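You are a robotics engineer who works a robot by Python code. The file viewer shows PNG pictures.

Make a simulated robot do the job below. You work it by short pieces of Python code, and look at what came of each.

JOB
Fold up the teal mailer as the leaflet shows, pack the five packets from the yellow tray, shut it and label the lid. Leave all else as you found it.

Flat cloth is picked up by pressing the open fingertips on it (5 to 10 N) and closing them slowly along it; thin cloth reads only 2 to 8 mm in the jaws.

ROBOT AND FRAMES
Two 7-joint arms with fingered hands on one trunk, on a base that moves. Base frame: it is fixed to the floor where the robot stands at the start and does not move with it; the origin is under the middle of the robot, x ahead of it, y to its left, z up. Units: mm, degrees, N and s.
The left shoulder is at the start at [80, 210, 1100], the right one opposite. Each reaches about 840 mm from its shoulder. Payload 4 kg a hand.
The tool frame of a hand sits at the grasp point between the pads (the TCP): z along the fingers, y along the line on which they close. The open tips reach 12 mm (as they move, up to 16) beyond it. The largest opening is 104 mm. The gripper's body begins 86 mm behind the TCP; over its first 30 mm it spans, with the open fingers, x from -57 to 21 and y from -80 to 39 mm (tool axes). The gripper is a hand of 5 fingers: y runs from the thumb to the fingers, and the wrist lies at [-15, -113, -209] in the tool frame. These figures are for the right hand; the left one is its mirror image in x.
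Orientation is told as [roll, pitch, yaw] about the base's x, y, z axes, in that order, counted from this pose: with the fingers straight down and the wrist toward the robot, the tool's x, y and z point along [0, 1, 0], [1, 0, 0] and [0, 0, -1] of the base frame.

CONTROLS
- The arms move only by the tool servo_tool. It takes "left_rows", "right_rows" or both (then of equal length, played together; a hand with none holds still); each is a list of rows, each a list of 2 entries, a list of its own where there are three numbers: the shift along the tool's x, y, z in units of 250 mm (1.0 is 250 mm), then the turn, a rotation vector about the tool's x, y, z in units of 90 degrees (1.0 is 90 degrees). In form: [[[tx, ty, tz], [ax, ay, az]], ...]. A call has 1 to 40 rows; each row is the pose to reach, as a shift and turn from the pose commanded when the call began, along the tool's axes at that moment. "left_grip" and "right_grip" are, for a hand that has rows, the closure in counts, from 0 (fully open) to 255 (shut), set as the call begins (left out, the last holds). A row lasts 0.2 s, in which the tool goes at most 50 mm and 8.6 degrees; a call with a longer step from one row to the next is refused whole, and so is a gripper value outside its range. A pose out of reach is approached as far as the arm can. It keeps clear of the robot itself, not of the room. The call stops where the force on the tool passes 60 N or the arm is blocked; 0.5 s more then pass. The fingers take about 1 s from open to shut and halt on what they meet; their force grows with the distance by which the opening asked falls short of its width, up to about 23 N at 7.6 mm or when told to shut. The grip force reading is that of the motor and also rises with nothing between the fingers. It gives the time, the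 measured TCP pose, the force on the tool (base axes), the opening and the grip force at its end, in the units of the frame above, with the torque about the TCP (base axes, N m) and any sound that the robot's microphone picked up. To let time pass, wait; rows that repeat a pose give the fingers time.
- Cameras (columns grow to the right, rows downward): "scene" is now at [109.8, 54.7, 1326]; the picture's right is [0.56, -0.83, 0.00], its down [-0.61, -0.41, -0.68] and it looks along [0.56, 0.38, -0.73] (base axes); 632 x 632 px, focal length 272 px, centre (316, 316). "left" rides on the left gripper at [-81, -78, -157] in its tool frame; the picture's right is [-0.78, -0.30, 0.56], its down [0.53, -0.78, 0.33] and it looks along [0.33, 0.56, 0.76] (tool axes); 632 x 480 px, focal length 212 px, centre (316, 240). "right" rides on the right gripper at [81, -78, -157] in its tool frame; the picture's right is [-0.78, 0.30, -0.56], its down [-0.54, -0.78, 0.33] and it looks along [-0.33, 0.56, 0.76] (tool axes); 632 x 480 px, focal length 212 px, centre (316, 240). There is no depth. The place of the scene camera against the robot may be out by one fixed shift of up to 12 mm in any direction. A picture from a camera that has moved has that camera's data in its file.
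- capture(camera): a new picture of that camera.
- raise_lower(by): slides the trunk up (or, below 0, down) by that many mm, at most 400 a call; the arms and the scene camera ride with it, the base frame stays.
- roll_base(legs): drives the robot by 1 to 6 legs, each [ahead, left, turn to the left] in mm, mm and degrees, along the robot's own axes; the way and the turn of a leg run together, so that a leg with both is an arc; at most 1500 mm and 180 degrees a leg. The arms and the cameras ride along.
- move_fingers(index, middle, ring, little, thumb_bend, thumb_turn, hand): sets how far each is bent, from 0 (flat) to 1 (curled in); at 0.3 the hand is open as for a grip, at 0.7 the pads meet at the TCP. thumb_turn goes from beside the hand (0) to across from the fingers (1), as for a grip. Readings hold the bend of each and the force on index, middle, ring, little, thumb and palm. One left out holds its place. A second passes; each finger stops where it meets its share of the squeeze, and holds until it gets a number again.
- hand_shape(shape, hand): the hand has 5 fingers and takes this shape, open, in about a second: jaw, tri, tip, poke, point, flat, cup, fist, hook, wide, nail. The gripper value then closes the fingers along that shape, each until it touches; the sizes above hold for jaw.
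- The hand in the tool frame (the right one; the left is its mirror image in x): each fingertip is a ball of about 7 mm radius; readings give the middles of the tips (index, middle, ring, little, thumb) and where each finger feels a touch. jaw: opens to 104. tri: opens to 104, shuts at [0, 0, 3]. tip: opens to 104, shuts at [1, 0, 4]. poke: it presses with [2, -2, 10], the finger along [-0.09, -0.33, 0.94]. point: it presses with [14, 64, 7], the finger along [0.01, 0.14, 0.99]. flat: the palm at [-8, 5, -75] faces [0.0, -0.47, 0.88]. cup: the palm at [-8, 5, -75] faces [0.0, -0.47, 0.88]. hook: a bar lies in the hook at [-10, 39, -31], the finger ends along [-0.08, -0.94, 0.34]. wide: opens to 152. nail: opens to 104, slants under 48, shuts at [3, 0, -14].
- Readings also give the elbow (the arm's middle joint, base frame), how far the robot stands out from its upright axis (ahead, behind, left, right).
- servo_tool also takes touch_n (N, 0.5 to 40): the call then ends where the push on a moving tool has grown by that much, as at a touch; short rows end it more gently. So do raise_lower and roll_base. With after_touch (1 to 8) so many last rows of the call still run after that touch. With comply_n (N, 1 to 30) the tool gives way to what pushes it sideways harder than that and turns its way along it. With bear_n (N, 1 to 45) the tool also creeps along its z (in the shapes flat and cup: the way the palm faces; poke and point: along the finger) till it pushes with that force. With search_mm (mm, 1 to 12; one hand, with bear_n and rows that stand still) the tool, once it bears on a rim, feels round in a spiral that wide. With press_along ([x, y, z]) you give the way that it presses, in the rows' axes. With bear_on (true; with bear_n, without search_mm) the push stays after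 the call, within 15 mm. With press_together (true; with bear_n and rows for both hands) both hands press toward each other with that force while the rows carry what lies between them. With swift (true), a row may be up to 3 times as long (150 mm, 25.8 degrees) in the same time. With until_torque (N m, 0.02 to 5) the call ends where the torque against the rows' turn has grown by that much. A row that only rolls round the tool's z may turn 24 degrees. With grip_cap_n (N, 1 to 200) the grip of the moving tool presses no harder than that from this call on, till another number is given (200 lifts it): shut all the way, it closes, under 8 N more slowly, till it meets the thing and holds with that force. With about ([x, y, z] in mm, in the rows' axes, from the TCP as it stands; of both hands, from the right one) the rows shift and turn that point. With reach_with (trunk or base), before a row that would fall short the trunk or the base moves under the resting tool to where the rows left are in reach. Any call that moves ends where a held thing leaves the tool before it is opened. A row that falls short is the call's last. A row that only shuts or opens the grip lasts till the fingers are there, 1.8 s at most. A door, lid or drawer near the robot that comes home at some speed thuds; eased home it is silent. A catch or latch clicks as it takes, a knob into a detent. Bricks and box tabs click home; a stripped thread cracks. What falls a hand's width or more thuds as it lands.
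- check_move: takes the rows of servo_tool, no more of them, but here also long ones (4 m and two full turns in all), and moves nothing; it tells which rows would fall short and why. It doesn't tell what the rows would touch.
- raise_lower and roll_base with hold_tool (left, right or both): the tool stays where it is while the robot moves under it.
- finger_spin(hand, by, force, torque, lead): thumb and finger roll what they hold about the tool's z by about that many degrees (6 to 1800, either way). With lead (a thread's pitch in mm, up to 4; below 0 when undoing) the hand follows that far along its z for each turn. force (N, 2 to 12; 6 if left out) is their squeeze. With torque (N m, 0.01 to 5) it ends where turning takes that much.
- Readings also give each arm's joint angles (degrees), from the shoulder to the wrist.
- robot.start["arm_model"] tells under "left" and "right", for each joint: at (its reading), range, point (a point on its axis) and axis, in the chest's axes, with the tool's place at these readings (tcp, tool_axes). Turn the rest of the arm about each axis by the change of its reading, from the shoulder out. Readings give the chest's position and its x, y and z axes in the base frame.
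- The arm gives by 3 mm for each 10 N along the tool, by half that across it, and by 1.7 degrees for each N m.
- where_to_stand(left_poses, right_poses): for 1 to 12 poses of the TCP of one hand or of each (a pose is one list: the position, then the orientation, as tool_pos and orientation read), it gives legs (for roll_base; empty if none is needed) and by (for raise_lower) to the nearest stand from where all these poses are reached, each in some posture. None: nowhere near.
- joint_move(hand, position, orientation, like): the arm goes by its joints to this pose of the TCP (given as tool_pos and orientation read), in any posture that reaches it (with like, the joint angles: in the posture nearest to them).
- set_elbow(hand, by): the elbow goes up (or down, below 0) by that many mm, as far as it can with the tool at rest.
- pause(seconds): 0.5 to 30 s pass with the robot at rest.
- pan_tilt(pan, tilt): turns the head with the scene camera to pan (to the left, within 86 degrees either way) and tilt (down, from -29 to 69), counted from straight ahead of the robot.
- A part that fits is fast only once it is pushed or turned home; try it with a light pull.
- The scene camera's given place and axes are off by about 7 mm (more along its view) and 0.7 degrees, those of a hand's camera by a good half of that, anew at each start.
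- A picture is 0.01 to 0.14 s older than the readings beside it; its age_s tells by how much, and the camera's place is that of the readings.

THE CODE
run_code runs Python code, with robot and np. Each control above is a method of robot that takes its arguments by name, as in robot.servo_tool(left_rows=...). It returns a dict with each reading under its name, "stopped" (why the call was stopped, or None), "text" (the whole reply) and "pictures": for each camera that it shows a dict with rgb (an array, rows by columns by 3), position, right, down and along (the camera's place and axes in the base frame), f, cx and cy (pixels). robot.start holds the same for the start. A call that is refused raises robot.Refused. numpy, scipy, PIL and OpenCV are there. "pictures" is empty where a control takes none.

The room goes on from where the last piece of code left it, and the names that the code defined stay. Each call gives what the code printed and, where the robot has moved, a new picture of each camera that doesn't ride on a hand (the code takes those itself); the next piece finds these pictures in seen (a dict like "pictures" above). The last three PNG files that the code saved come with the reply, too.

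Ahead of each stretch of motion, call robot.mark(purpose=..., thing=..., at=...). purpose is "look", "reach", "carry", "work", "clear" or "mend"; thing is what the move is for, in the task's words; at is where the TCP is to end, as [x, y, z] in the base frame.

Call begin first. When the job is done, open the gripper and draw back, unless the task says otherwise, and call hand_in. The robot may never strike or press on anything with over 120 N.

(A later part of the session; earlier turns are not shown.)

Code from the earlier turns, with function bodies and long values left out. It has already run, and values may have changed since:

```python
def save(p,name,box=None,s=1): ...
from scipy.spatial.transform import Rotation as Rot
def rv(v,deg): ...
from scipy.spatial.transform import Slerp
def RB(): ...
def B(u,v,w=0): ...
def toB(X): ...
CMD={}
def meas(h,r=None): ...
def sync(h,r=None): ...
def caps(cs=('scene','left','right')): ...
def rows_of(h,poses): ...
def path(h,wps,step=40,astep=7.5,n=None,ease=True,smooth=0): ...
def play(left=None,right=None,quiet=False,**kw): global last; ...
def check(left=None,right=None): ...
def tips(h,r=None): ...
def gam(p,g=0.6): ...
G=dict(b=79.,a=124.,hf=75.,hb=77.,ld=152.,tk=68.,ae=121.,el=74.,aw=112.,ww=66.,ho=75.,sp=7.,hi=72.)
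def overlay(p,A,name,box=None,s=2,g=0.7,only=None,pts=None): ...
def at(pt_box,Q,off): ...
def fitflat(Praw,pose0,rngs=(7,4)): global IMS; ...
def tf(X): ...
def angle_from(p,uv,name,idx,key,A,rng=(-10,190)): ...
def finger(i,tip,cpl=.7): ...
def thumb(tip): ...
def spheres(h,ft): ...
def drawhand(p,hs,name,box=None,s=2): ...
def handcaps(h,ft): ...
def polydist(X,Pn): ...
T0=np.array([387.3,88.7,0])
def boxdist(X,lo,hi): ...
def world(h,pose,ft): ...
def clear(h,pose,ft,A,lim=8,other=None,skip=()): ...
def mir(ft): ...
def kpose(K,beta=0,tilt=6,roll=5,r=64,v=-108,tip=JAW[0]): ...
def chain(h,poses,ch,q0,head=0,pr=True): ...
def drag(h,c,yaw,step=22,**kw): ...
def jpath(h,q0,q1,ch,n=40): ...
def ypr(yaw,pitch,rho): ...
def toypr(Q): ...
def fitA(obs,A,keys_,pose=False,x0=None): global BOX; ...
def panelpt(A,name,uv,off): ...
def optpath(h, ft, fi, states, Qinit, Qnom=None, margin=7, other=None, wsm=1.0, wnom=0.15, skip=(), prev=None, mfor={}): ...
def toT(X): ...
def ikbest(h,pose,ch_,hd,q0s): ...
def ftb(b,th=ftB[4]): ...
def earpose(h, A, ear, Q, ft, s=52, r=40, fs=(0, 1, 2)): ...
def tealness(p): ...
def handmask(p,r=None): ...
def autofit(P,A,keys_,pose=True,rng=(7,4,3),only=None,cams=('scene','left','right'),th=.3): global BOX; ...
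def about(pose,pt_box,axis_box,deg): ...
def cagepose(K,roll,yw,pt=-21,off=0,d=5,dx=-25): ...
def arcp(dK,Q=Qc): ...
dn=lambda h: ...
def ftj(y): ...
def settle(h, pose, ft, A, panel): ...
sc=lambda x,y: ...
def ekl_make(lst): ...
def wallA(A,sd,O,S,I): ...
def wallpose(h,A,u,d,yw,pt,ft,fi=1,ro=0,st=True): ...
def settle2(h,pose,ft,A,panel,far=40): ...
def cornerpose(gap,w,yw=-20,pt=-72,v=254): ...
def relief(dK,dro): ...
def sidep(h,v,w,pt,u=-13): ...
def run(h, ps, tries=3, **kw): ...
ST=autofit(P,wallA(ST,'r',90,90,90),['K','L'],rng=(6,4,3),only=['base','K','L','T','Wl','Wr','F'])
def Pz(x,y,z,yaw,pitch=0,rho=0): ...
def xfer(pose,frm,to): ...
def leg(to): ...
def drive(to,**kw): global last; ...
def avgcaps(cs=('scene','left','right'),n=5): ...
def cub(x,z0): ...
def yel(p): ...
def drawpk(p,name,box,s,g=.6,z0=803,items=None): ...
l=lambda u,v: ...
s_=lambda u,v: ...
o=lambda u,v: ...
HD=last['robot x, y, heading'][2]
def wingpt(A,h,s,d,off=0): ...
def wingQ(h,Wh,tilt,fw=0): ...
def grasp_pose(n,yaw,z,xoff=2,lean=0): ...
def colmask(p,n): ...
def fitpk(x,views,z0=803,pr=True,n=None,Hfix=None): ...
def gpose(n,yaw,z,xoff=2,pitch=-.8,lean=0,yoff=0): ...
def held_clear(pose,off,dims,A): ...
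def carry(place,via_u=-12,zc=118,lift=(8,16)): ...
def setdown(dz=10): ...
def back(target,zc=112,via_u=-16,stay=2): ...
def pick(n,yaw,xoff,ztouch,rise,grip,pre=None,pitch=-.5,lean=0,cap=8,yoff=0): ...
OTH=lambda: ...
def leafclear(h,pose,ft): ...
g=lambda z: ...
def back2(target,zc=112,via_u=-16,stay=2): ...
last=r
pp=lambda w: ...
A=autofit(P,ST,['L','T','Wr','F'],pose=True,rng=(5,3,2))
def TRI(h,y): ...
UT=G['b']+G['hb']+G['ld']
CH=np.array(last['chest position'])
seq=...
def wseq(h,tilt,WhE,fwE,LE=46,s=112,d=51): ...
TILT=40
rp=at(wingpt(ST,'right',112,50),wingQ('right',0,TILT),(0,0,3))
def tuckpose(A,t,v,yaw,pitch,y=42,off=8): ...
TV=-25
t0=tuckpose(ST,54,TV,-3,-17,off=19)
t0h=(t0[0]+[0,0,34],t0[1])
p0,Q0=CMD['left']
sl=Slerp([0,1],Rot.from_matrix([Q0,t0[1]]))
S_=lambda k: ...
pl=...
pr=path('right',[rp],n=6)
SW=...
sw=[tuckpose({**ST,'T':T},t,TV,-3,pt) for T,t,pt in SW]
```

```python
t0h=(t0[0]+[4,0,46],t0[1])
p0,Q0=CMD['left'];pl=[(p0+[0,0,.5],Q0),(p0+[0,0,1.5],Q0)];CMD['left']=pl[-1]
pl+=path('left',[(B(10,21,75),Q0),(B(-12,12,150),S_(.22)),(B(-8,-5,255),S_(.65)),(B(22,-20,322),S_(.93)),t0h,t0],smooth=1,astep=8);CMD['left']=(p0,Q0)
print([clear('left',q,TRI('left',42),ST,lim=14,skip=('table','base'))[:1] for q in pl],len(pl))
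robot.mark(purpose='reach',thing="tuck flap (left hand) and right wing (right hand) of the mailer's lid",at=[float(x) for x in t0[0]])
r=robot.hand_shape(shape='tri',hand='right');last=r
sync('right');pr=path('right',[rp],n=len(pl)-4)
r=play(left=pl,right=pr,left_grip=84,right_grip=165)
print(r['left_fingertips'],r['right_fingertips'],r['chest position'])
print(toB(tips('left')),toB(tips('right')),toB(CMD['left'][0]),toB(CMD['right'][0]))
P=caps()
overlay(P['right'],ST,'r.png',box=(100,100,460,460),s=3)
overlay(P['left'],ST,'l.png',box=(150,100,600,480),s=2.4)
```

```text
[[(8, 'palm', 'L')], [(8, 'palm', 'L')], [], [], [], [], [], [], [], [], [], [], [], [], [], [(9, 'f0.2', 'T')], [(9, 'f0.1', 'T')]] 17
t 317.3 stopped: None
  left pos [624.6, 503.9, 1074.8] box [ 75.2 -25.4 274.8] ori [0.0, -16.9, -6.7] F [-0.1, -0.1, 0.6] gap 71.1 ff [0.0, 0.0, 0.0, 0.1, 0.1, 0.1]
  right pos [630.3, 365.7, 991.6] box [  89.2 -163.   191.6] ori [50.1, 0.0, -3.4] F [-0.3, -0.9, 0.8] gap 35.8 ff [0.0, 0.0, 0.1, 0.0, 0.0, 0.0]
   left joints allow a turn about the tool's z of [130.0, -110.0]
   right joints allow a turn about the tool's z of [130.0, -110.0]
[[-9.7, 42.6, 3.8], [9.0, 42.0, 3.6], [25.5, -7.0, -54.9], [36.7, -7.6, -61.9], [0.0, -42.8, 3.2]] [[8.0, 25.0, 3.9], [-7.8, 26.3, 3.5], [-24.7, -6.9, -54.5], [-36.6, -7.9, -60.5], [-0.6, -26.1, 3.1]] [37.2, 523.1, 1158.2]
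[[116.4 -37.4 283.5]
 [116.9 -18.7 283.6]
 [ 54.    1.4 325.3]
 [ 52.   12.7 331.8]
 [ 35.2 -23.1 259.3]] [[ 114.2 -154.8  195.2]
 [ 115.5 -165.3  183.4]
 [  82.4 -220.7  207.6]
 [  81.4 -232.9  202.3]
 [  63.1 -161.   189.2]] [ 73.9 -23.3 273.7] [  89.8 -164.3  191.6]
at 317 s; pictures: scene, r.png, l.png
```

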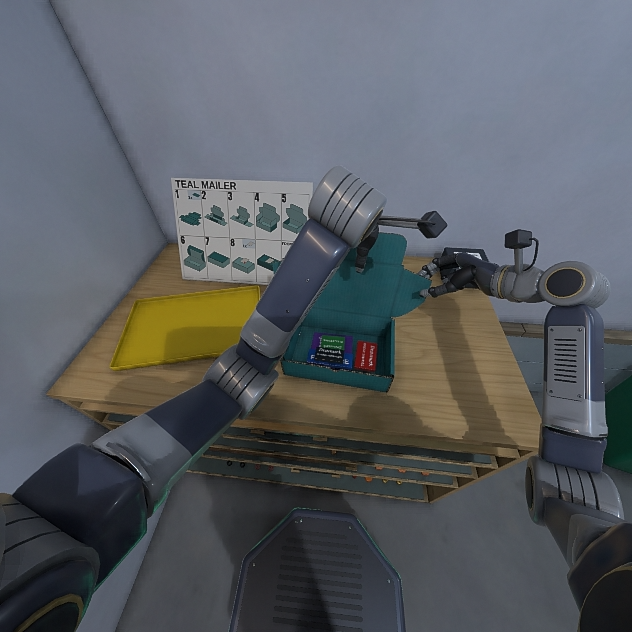

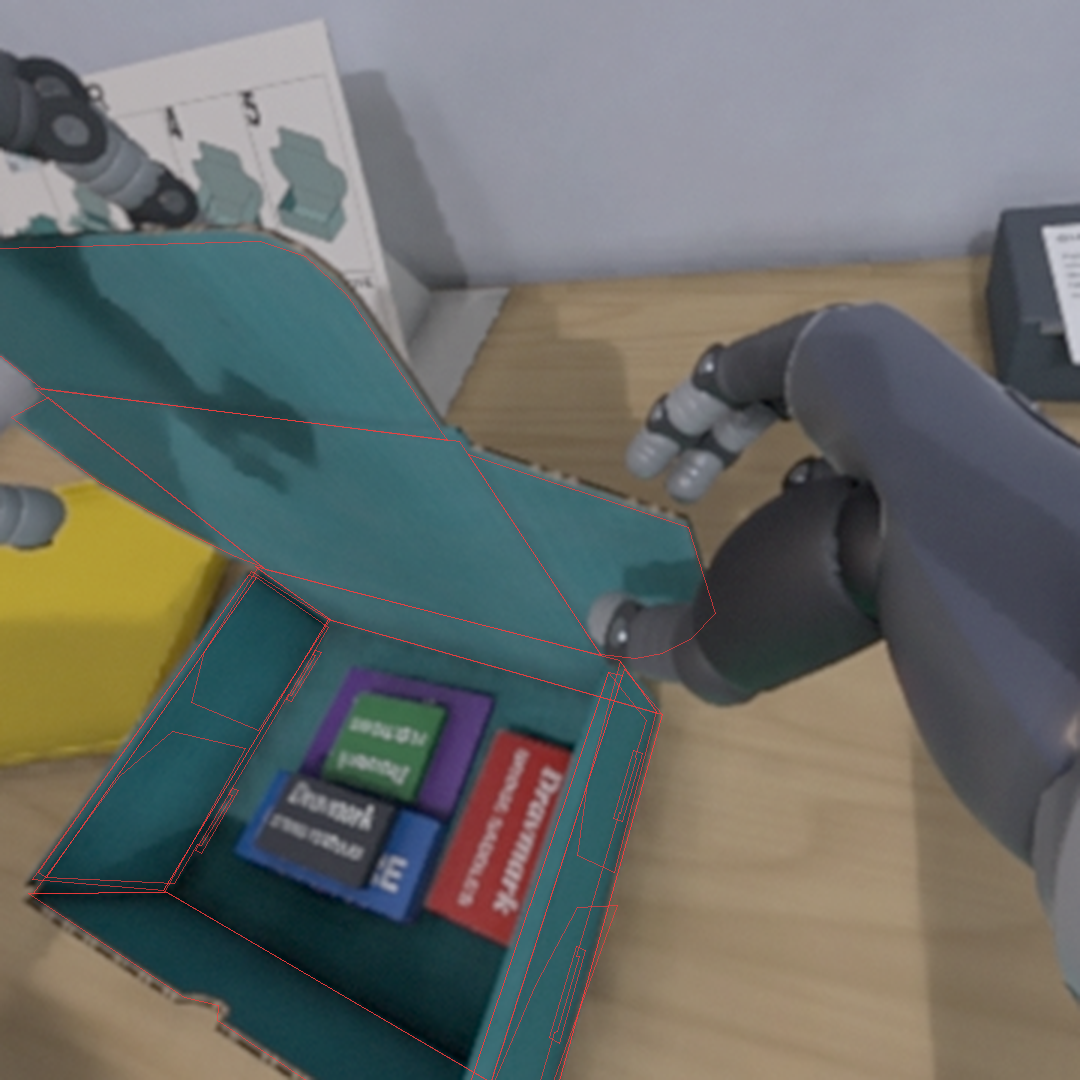

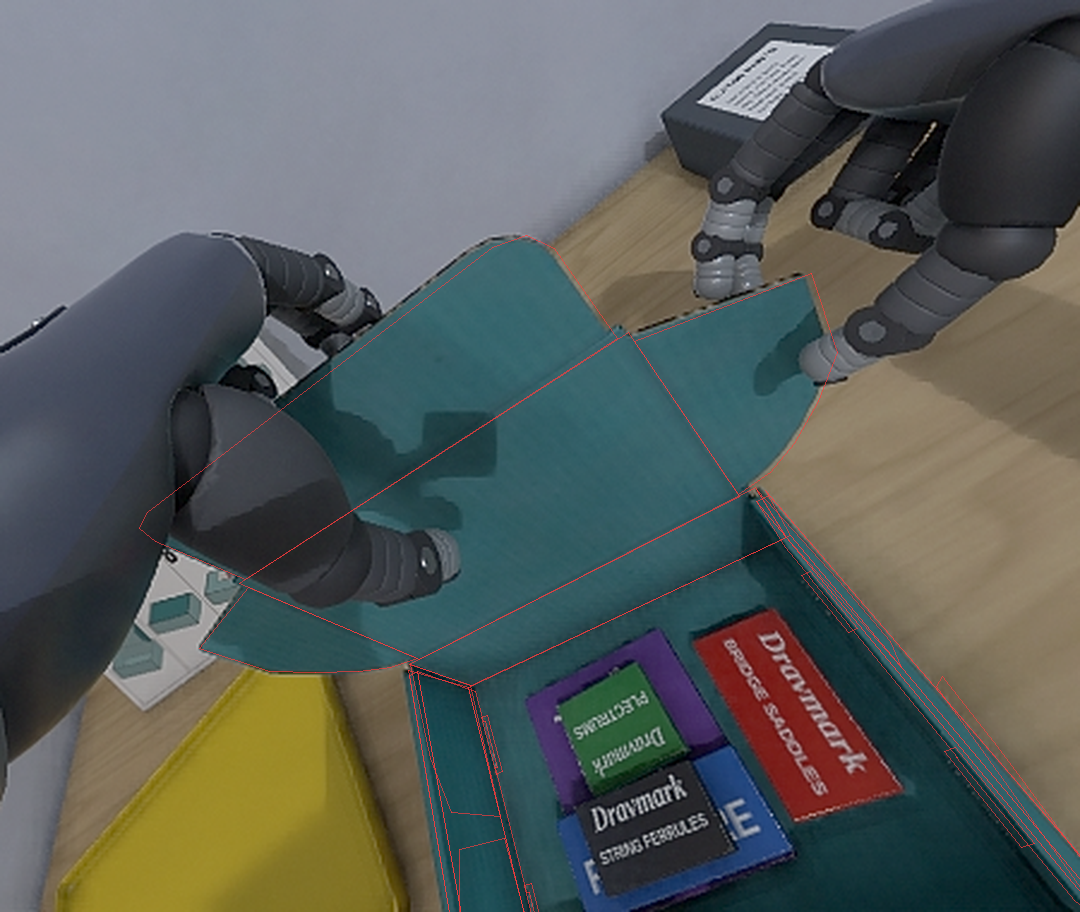

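```python
robot.mark(purpose='reach',thing="right wing of the mailer's lid",at=[float(x) for x in rp[0]])
r=play(right=[CMD['right']],right_grip=255,grip_cap_n=18)
print(r['right_fingertips'])
sync('left')
robot.mark(purpose='work',thing='tuck flap',at=[float(x) for x in sw[-1][0]])
r=run('left',sw[:5])
P=caps()
A=fitA if False else None
A=autofit(P,{**ST,'T':55},['L','T','Wr'],pose=False,rng=(9,5,3))
overlay(P['right'],A,'r.png',box=(60,100,460,480),s=2.7)
overlay(P['left'],A,'l.png',box=(150,60,632,480),s=2.2)
```

```text
t 319.0 stopped: None
  left pos [624.7, 504.2, 1074.8] box [ 75.3 -25.1 274.8] ori [0.0, -16.9, -6.7] F [0.3, 0.4, 0.9] gap 71.1 ff [0.0, 0.1, 0.1, 0.0, 0.0, 0.1]
  right pos [631.8, 365.7, 991.2] box [  90.7 -162.9  191.2] ori [50.1, 0.0, -3.3] F [0.1, 0.1, 0.5] gap 0.3 ff [6.3, 6.6, 0.0, 0.0, 13.0, 0.1]
   left_mean force [-0.2, 0.19, -0.1]
   right_mean force [0.02, -0.05, 0.14]
   right_touch [[9.3, 3.5, 4.4], [-9.0, 1.6, 3.9], None, None, [0.3, -0.5, 3.0]]
   right joints allow a turn about the tool's z of [130.0, -110.0]
[[7.7, 7.4, 5.0], [-9.3, 5.9, 4.1], [-25.0, -7.7, -58.4], [-36.0, -8.0, -64.4], [0.6, -5.8, 3.3]]
t 320.5 stopped: None
  left pos [566.8, 509.6, 1056.6] box [ 17.2 -23.2 256.6] ori [0.0, -17.6, -6.0] F [2.3, 0.0, 5.9] gap 71.6 ff [4.2, 0.9, 1.8, 0.0, 0.1, 0.0]
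  right pos [631.3, 366.0, 992.3] box [  90.2 -162.6  192.3] ori [50.1, -0.2, -3.0] F [-2.9, 2.2, 0.5] gap 0.3 ff [4.8, 11.3, 0.0, 0.0, 18.7, 0.1]
   left_touch [[-10.1, 39.2, 2.6], [7.8, 36.5, 4.2], [31.8, 32.4, -32.5], None, None]
   right_touch [[6.8, -0.2, 3.4], [-10.4, 3.5, 4.5], None, None, [0.5, -3.1, 2.7]]
   left joints allow a turn about the tool's z of [190.0, -130.0]
{'L': 0.8, 'T': 55.0, 'Wr': -15.5} [551.1 533.8 800. ] -3.46 n {'scene': 26, 'left': 17, 'right': 2} {'base': 6, 'F': 10, 'K': 1, 'EKr': 3, 'Wr': 11, 'Or': 8, 'Sr': 4, 'L': 1, 'T': 1} med err 1.25
at 320 s; pictures: scene, r.png, l.png
```

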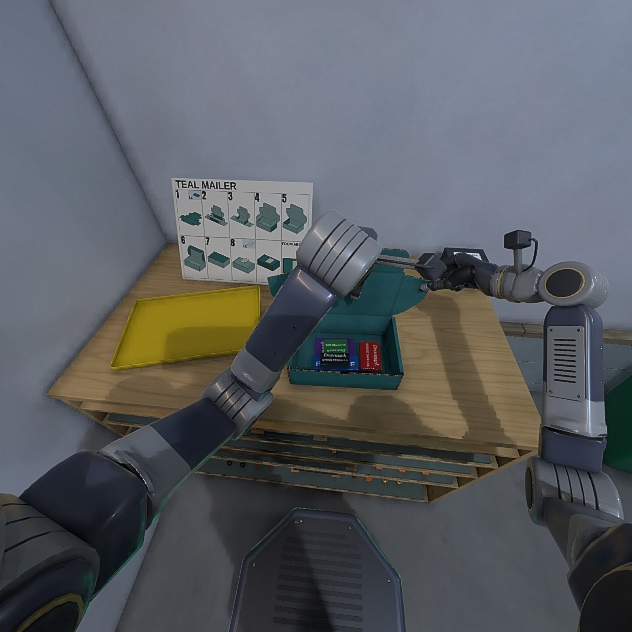

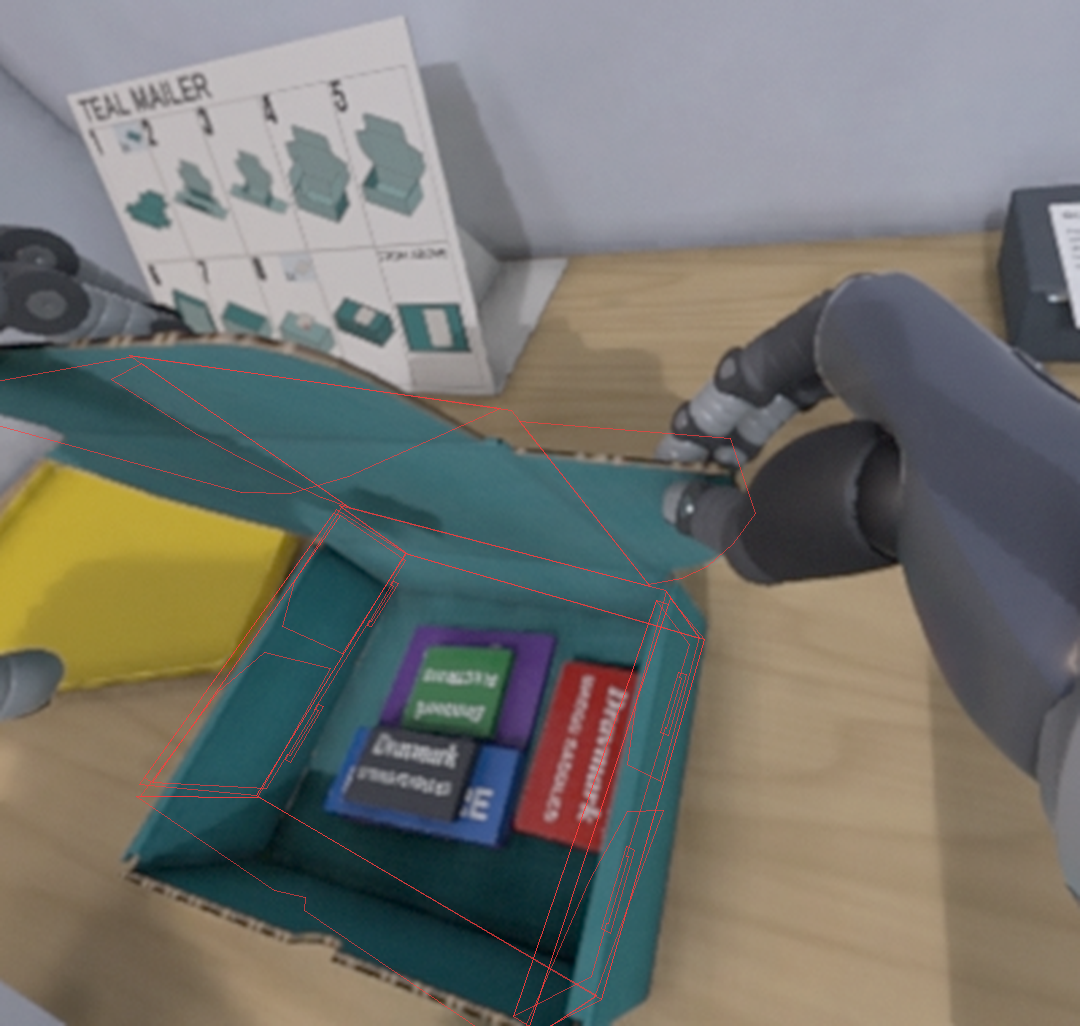

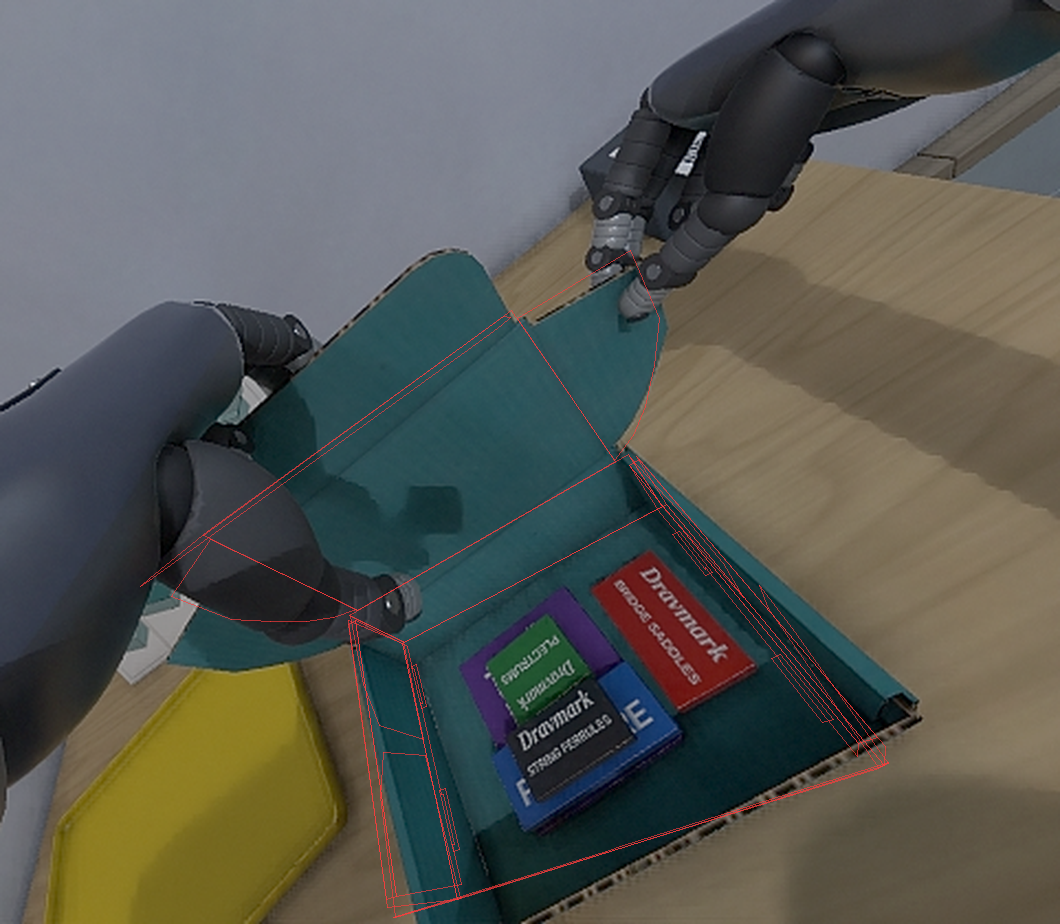

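```python
P=avgcaps(n=3)
save(gam(P['right'],.7),'r.png',s=2);save(gam(P['left'],.7),'l.png',s=2);save(gam(P['scene'],.7),'s.png',box=(250,220,450,410),s=5)
```

```text
at 320 s; pictures: r.png, l.png, s.png
```

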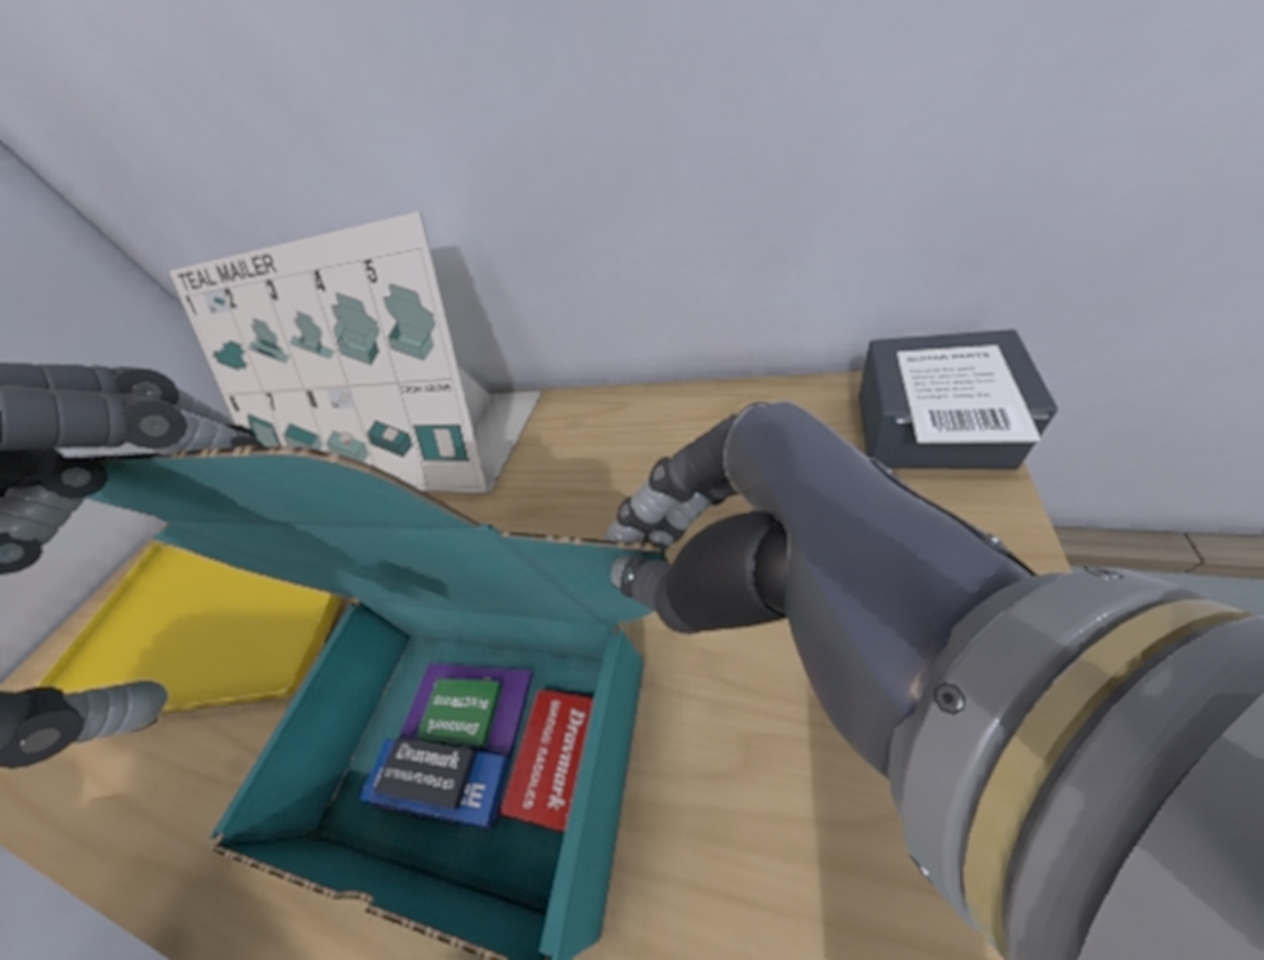

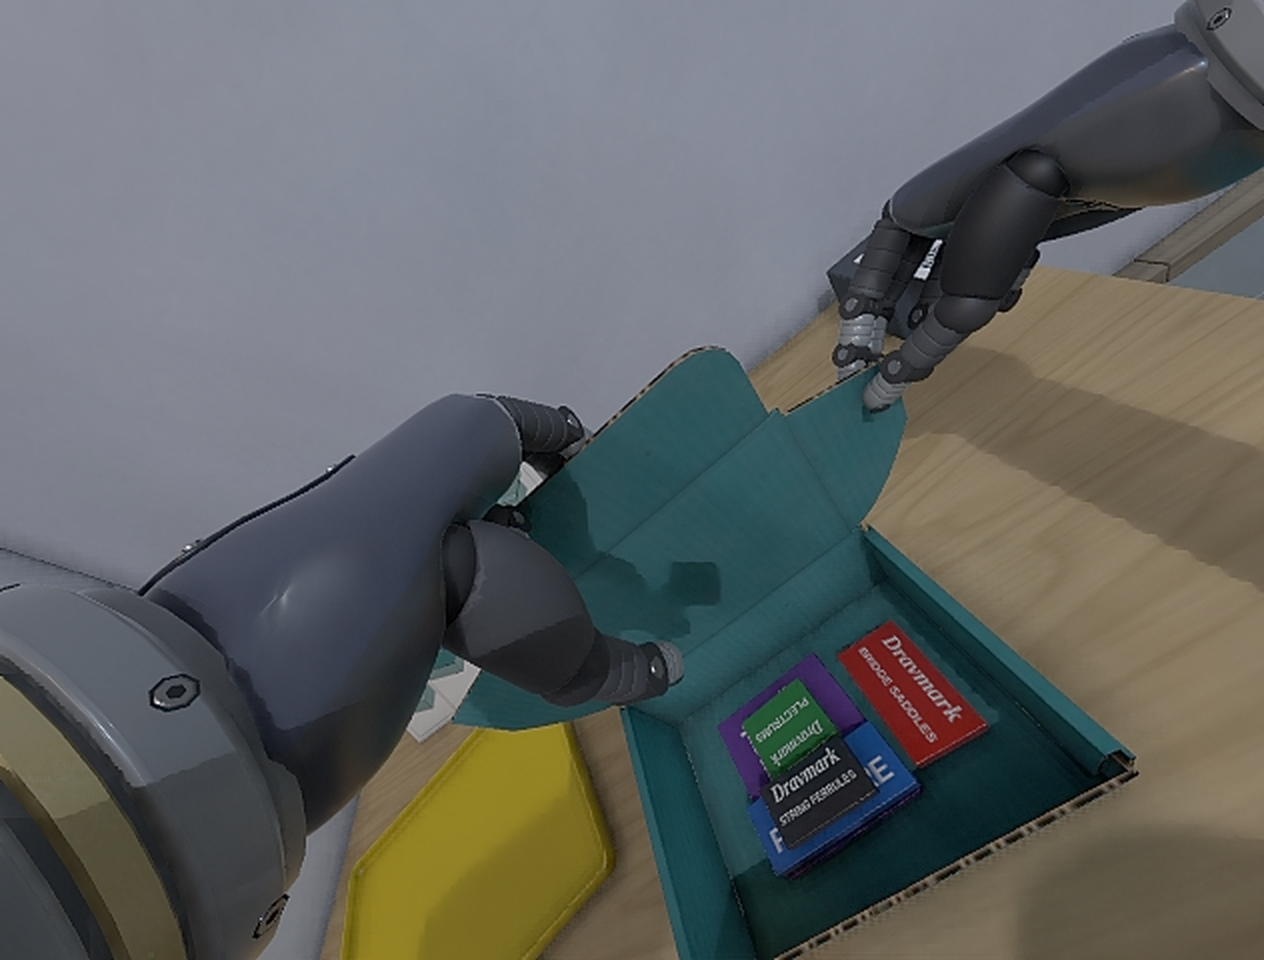

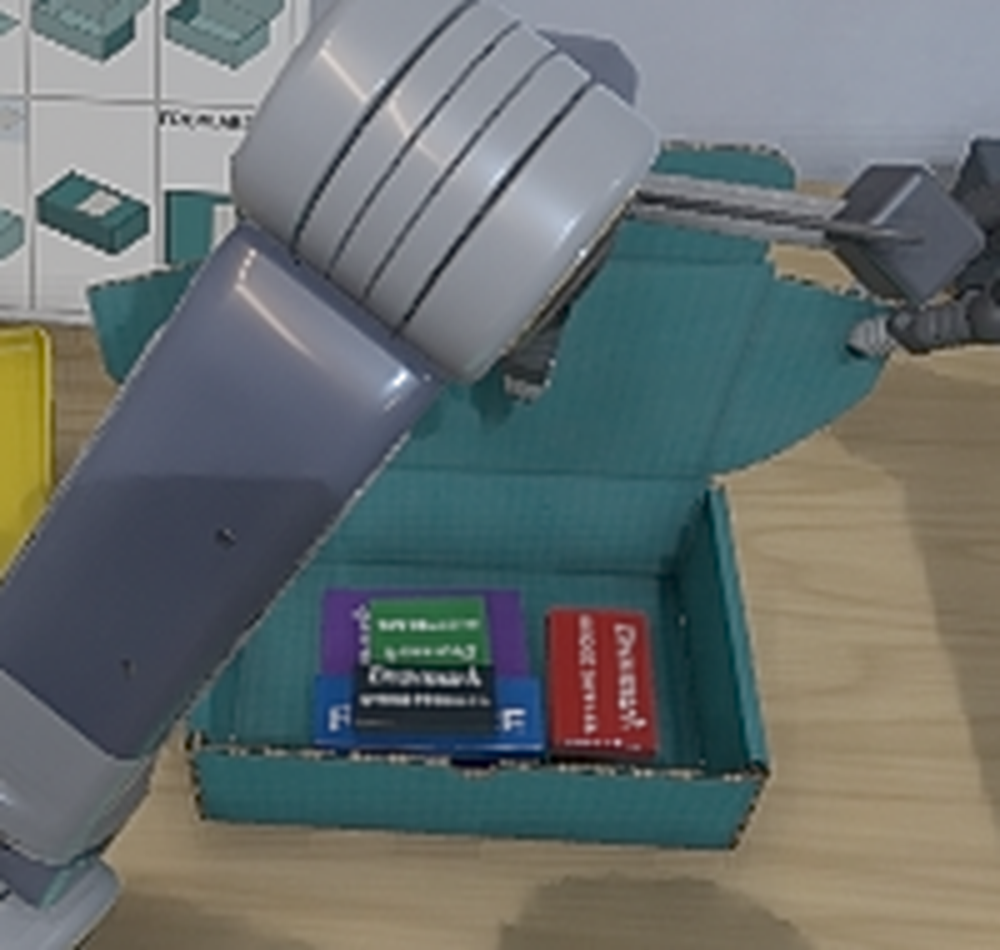

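```python
S=lambda u,v:(250+u/5,220+v/5);H2=lambda u,v:(u/2,v/2)
obs=[(P['scene'],'F',0,S(735,848)),(P['scene'],'F',6,S(203,818)),(P['scene'],'F',1,S(762,780)),(P['scene'],'F',5,S(192,748)),(P['scene'],'Wl',5,S(88,288)),(P['scene'],'L',1,S(772,262)),
(P['left'],'L',1,H2(780,412)),(P['left'],'Wl',5,H2(452,722)),(P['left'],'F',1,H2(1137,772)),(P['left'],'L',0,H2(862,527)),(P['left'],'T',3,H2(692,349)),(P['left'],'T',1,H2(728,357)),(P['left'],'Wr',4,H2(907,422)),
(P['right'],'L',1,H2(490,527)),(P['right'],'Wl',5,H2(156,533)),(P['right'],'F',5,H2(216,848)),(P['right'],'T',3,H2(268,450)),(P['right'],'Wr',5,H2(668,548))]
A=fitA(obs,{**ST,'L':8,'T':20},['K','L','T','Wr','F'],pose=True)
A=autofit(P,A,['L','T','Wr'],pose=True,rng=(4,3,2))
overlay(P['right'],A,'r.png',box=(0,150,400,480),s=2.7)
overlay(P['left'],A,'l.png',box=(150,100,632,480),s=2.2)
print(toB(tips('left')),toB(tips('right')));print(last['left_force'],last['left_torque'],last['right_force'],last['right_torque'])
```

```text
{'K': np.float64(88.2), 'L': np.float64(7.4), 'T': np.float64(7.9), 'Wr': np.float64(-5.7), 'F': np.float64(86.6)} {'c': array([543.6, 522.8, 800. ]), 'yaw': np.float64(3.6547038215439653)} [-2.   0.1  1.  -0.1 -0.  -0.5 -0.  -0.5 -0.7 -0.8  0.2  0.1 -0.5 -0.5 -0.8 -0.2  1.8 -0.3 -3.2  3.3 -1.3  3.1  2.8 -2.7  0.7 -5.4  0.3  0.7 -2.9 -0.1 -1.7
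 -3.2 15.7  0.4 -4.1 -0.1]
{'L': 9.1, 'T': 7.6, 'Wr': -2.7} [546.9 523.6 800. ] 4.04 n {'scene': 58, 'left': 74, 'right': 22} {'base': 13, 'F': 17, 'EFr': 16, 'EKr': 14, 'Wr': 24, 'Or': 24, 'Sr': 19, 'T': 26, 'L': 1} med err 0.48
[[ 60.3 -31.8 267.5]
 [ 61.7 -13.  265.1]
 [  0.4  13.8 306.8]
 [ -0.3  25.3 313.3]
 [-20.4  -8.5 240.6]] [[  78.1 -156.5  195.7]
 [  80.8 -167.1  182.9]
 [  59.9 -228.1  214.9]
 [  58.3 -240.8  209.6]
 [  66.4 -160.9  188.9]]
[2.3, 0.0, 5.9] [0.0, -0.16, 0.04] [-2.9, 2.2, 0.5] [-0.04, -0.07, 0.04]
at 320 s; pictures: r.png, l.png
```

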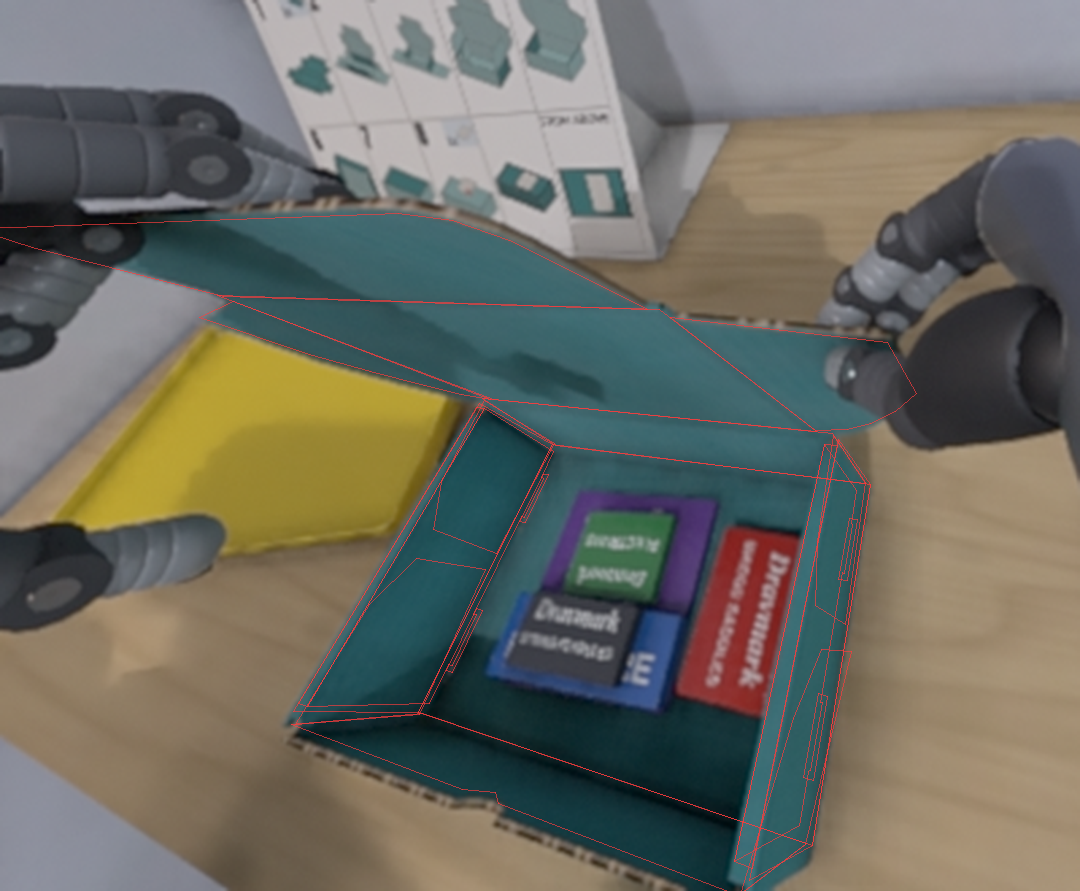

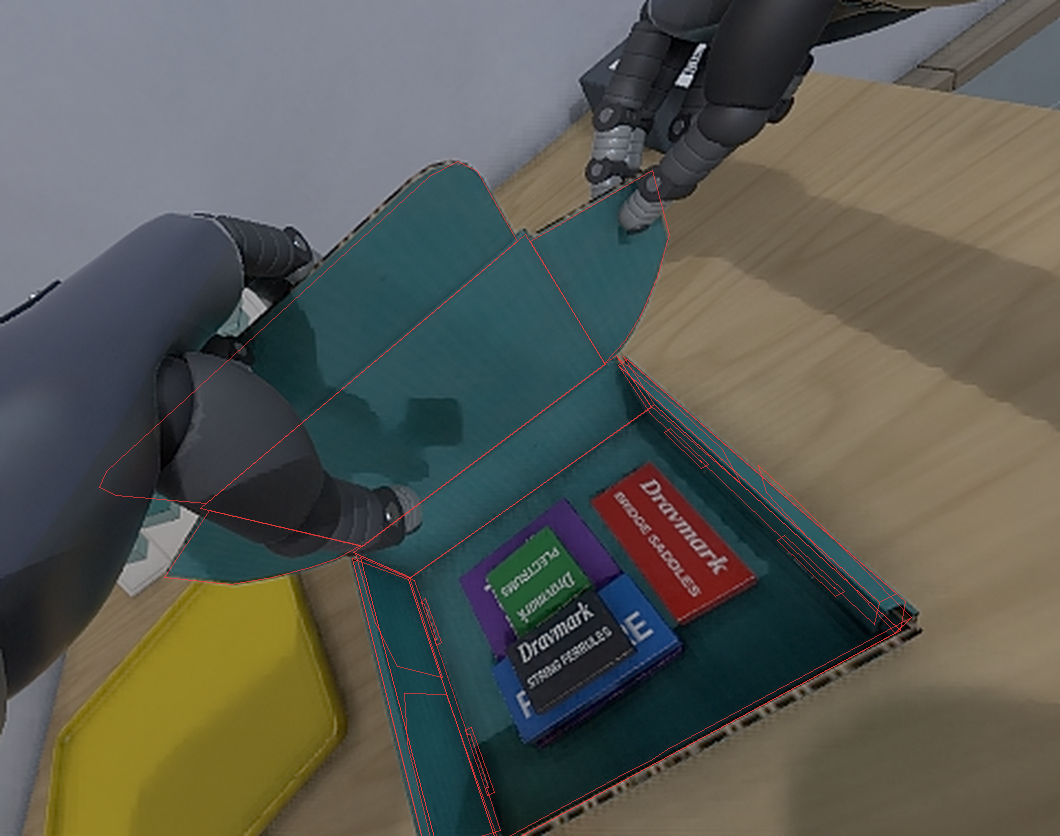

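```python
ST.update(A);ST['K']=88.
def tpinch(A,t,pitch,v=-22): return at(panelpt(A,'T',(UT+t,v),0),RB()@ypr(0,pitch,0),(0,0,3.5))
A0_={**ST,'L':7,'T':6}
tp=tpinch(A0_,50,-24)
RT=('right',meas('right'),last['right_fingertips'])
print(toB(tp[0]),clear('left',tp,TRI('left',42),A0_,lim=10,other=RT),clear('left',tp,TRI('left',8),A0_,lim=10))
FO=[(10,-32),(18,-42),(28,-50),(40,-56),(54,-60),(68,-63),(82,-65)]
fo=[tpinch({**A0_,'T':T},50,pt) for T,pt in FO]
for q,(T,pt) in zip(fo,FO): print(T,toB(q[0]).round(),[c for c in clear('left',q,TRI('left',8),{**A0_,'T':T},lim=8,other=RT) if c[1] not in('f0.2','f1.2','t.2')])
ftO=TRI('left',8);ftO[4]=(0,-60,2)
def tpush(A,t,pitch,v=-22): return at(panelpt(A,'T',(UT+t,v),-8),RB()@ypr(0,pitch,0),(0,7.5,4))
PU=[(95,50,-60),(108,51,-55),(120,52,-52),(131,54,-50),(141,56,-50)]
pu=[tpush({**A0_,'T':T},t,pt) for T,t,pt in PU]
for q,(T,t,pt) in zip(pu,PU): print(T,toB(q[0]).round(),[c for c in clear('left',q,ftO,{**A0_,'T':T},lim=8,other=RT) if c[1] not in('f0.2','f1.2')])
c=check(left=[tp]+fo+pu)
```

```text
Traceback (most recent call last):
  File "code162", line 7, in <module>
    print(toB(tp[0]),clear('left',tp,TRI('left',42),A0_,lim=10,other=RT),clear('left',tp,TRI('left',8),A0_,lim=10))
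                     ~~~~~^^^^^^^^^^^^^^^^^^^^^^^^^^^^^^^^^^^^^^^^^^^^^^
  File "code29", line 37, in clear
    if n not in skip: rep(n,boxdist(X,lo,hi)-r_)
                            ~~~~~~~^^^^^^^^^
  File "code29", line 25, in boxdist
    q=(X-T0)@RT;d=np.maximum(np.array(lo)-q,q-np.array(hi));return np.linalg.norm(np.maximum(d,0),axis=1)+np.minimum(d.max(1),0)
      ~~~~~~^~~
ValueError: setting an array element with a sequence. The requested array has an inhomogeneous shape after 1 dimensions. The detected shape was (3,) + inhomogeneous part.
at 320 s; pictures: none, as the robot has not moved
```

```python
RT=rv([0,0,1],1.53);print(T0,toT([387.3,88.7,800]))
OT=('right',meas('right'),last['right_fingertips'])
print(toB(tp[0]),clear('left',tp,TRI('left',42),A0_,lim=10,other=OT),clear('left',tp,TRI('left',8),A0_,lim=10))
FO=[(10,-32),(18,-42),(28,-50),(40,-56),(54,-60),(68,-63),(82,-65)]
fo=[tpinch({**A0_,'T':T},50,pt) for T,pt in FO]
for q,(T,pt) in zip(fo,FO): print(T,toB(q[0]).round(),[c for c in clear('left',q,TRI('left',8),{**A0_,'T':T},lim=8,other=OT) if c[1] not in('f0.2','f1.2','t.2')])
ftO=TRI('left',8);ftO[4]=(0,-60,2)
def tpush(A,t,pitch,v=-22): return at(panelpt(A,'T',(UT+t,v),-8),RB()@ypr(0,pitch,0),(0,7.5,4))
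PU=[(95,50,-60),(108,51,-55),(120,52,-52),(131,54,-50),(141,56,-50)]
pu=[tpush({**A0_,'T':T},t,pt) for T,t,pt in PU]
for q,(T,t,pt) in zip(pu,PU): print(T,toB(q[0]).round(),[c for c in clear('left',q,ftO,{**A0_,'T':T},lim=8,other=OT) if c[1] not in('f0.2','f1.2')])
c=check(left=[tp]+fo+pu)
```

```text
[387.3  88.7   0. ] [  0.   0. 800.]
[ 57.5 -22.  281.7] [] [(-1, 't.2', 'T'), (0, 'f0.2', 'T'), (0, 'f1.2', 'T'), (5, 'f0.1', 'T'), (7, 'f1.1', 'T')]
10 [ 54. -22. 281.] [(4, 'f0.1', 'T'), (5, 'f1.1', 'T')]
18 [ 47. -22. 278.] [(4, 'f0.1', 'T'), (5, 'f1.1', 'T')]
28 [ 39. -22. 274.] [(4, 'f0.1', 'T'), (5, 'f1.1', 'T')]
40 [ 30. -22. 267.] [(6, 'f0.1', 'T'), (7, 'f1.1', 'T')]
54 [ 23. -22. 257.] []
68 [ 18. -22. 246.] [(5, 't.1', 'T')]
82 [ 15. -22. 233.] [(2, 't.1', 'T')]
95 [ 11. -22. 224.] []
108 [ 11. -22. 213.] []
120 [ 13. -22. 203.] []
131 [ 17. -22. 193.] []
141 [ 23. -22. 184.] []
every row is in reach
left fingertips at the last pose, as now bent (base frame): [[602.0, 498.0, 1015.0], [600.0, 516.0, 1013.0], [522.0, 526.0, 1013.0], [515.0, 537.0, 1016.0], [545.0, 503.0, 948.0]]
at 320 s; pictures: scene
```

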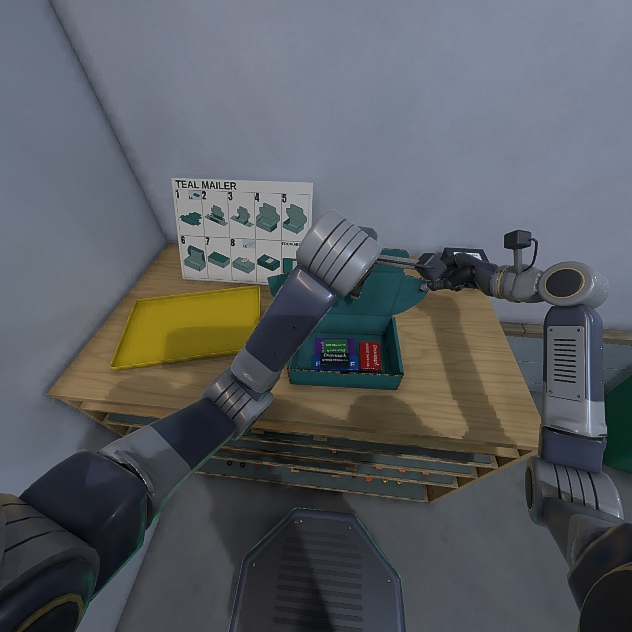

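```python
tp=tpinch(A0_,47,-24)
robot.mark(purpose='mend',thing='tuck flap: pinch it, as the push only turned the mailer',at=[float(x) for x in tp[0]])
r=run('left',path('left',[tp],n=3,ease=False),left_grip=130)
P=caps()
A=autofit(P,A0_,['L','T','Wr'],pose=True,rng=(6,4,3))
print(toB(tips('left')),panelpt(A,'T',(UT+47,-22),0))
overlay(P['right'],A,'r.png',box=(0,150,400,480),s=2.7)
```

```text
t 321.7 stopped: None
  left pos [604.3, 506.5, 1079.1] box [ 56.  -21.1 279.1] ori [0.3, -23.9, 4.0] F [0.2, -0.1, 0.2] gap 48.6 ff [0.0, 0.0, 0.0, 0.1, 0.1, 0.0]
  right pos [630.6, 365.3, 991.4] box [  72.3 -163.8  191.4] ori [50.1, 0.0, -3.4] F [0.0, -1.1, 0.0] gap 0.3 ff [8.3, 8.9, 0.1, 0.1, 16.8, 0.0]
   right_touch [[8.7, 1.2, 3.0], [-9.6, 2.9, 3.5], None, None, [0.7, -1.0, 3.2]]
   left joints allow a turn about the tool's z of [170.0, -110.0]
{'L': 0.9, 'T': 2.5, 'Wr': -0.1} [541.4 524.7 800. ] 2.62 n {'scene': 65, 'left': 56, 'right': 117} {'base': 18, 'F': 18, 'T': 40, 'Wl': 13, 'EFr': 15, 'EKr': 32, 'Wr': 24, 'Or': 35, 'Sr': 16, 'K': 5, 'L': 1, 'EKl': 5, 'Ol': 8, 'Sl': 8} med err 0.53
[[ 93.3 -28.7 288.2]
 [ 92.6 -11.7 287.6]
 [ 31.4   2.8 329.1]
 [ 27.7  13.5 334.2]
 [ 33.4 -21.7 263.1]] [ 83.3 -22.  276.9]
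at 322 s; pictures: scene, r.png
```

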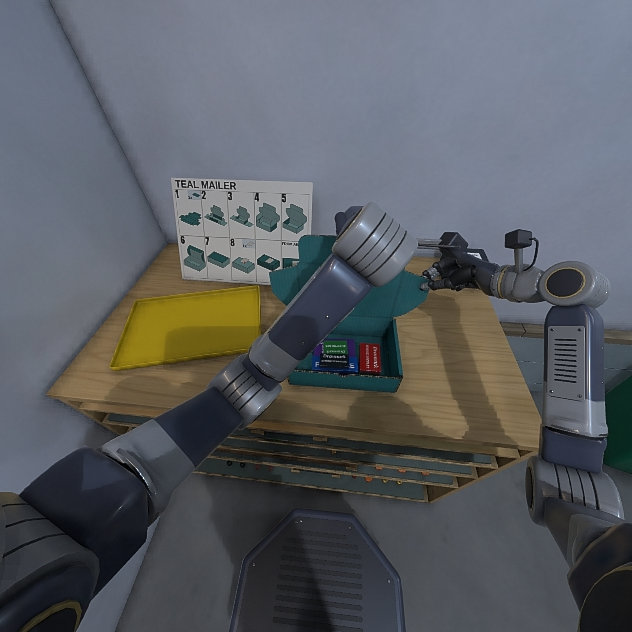

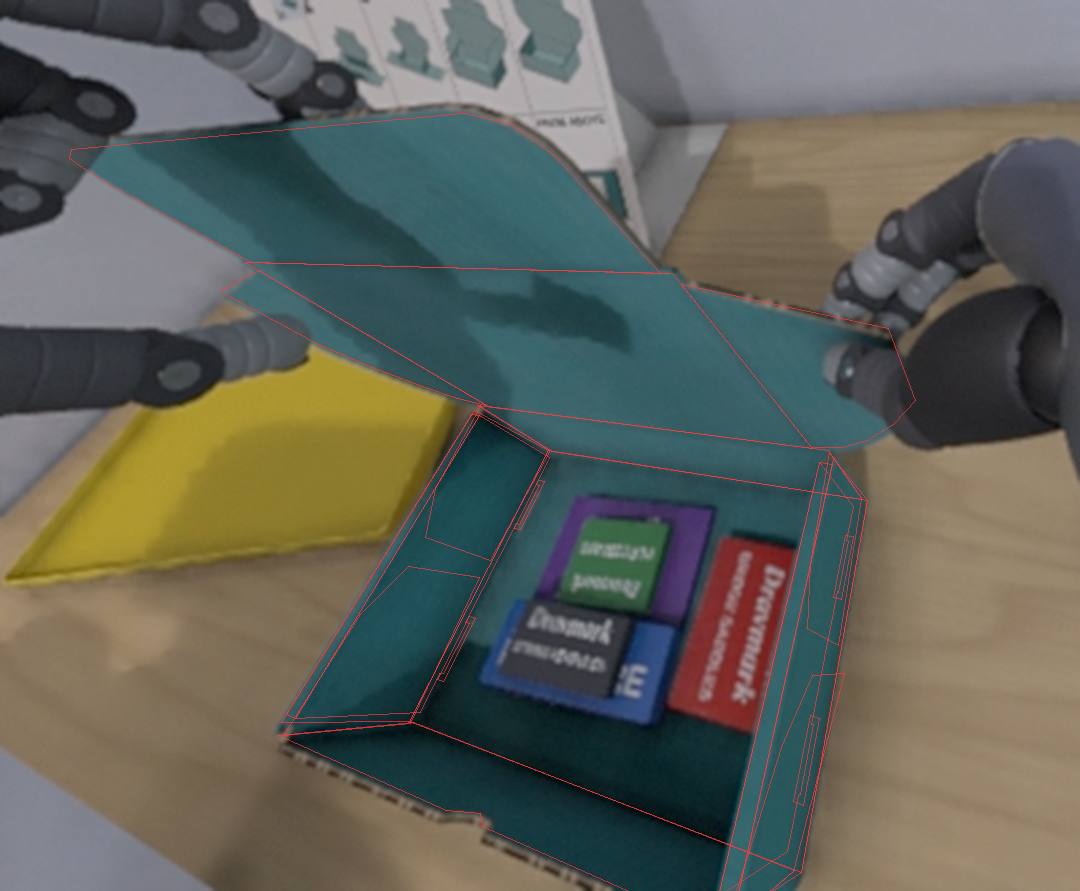

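```python
ST.update(A);ST.update(L=1.,T=3.,Wr=0.)
sync('left')
tp=tpinch({**ST,'T':5},47,-22)
robot.mark(purpose='work',thing='tuck flap',at=[float(x) for x in tpinch({**ST,'T':82},47,-64)[0]])
r=play(left=[tp,tp,tp,tp],left_grip=255,grip_cap_n=200)
FO=[(10,-29),(17,-36),(25,-43),(35,-49),(46,-54),(58,-58),(70,-61),(82,-64)]
fo=[tpinch({**ST,'T':T},47,pt) for T,pt in FO]
if r['left_finger forces'][4]>5:
    r=play(left=fo[:5])
P=caps()
A=autofit(P,{**ST,'T':44},['L','T'],pose=True,rng=(6,4,3))
overlay(P['right'],A,'r.png',box=(0,150,400,480),s=2.7)
```

```text
t 323.2 stopped: None
  left pos [622.0, 504.3, 1078.9] box [ 79.6 -24.1 278.9] ori [-0.3, -22.0, 2.7] F [1.0, -1.0, -0.5] gap 15.1 ff [0.2, 0.1, 0.1, 0.1, 0.0, 0.1]
  right pos [630.2, 365.5, 991.7] box [  81.4 -163.1  191.7] ori [50.3, -0.2, -3.3] F [-0.1, 0.0, 1.2] gap 0.7 ff [7.9, 9.9, 0.1, 0.0, 17.9, 0.0]
   left_mean force [0.6, -0.18, 0.05]
   left_touch [[-8.4, 10.6, 2.5], None, None, None, None]
   right_mean force [0.06, -0.2, 0.14]
   right_touch [[7.9, 0.6, 3.1], [-14.4, 1.1, 2.9], None, None, [0.4, -2.1, 2.4]]
   left joints allow a turn about the tool's z of [160.0, -100.0]
{'L': -0.5, 'T': 44.0} [540.3 523.9 800. ] 1.98 n {'scene': 61, 'left': 43, 'right': 3} {'base': 9, 'F': 11, 'Wl': 1, 'EFr': 6, 'EKr': 20, 'Wr': 22, 'Or': 21, 'Sr': 16, 'K': 1} med err 0.51
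at 324 s; pictures: scene, r.png
```

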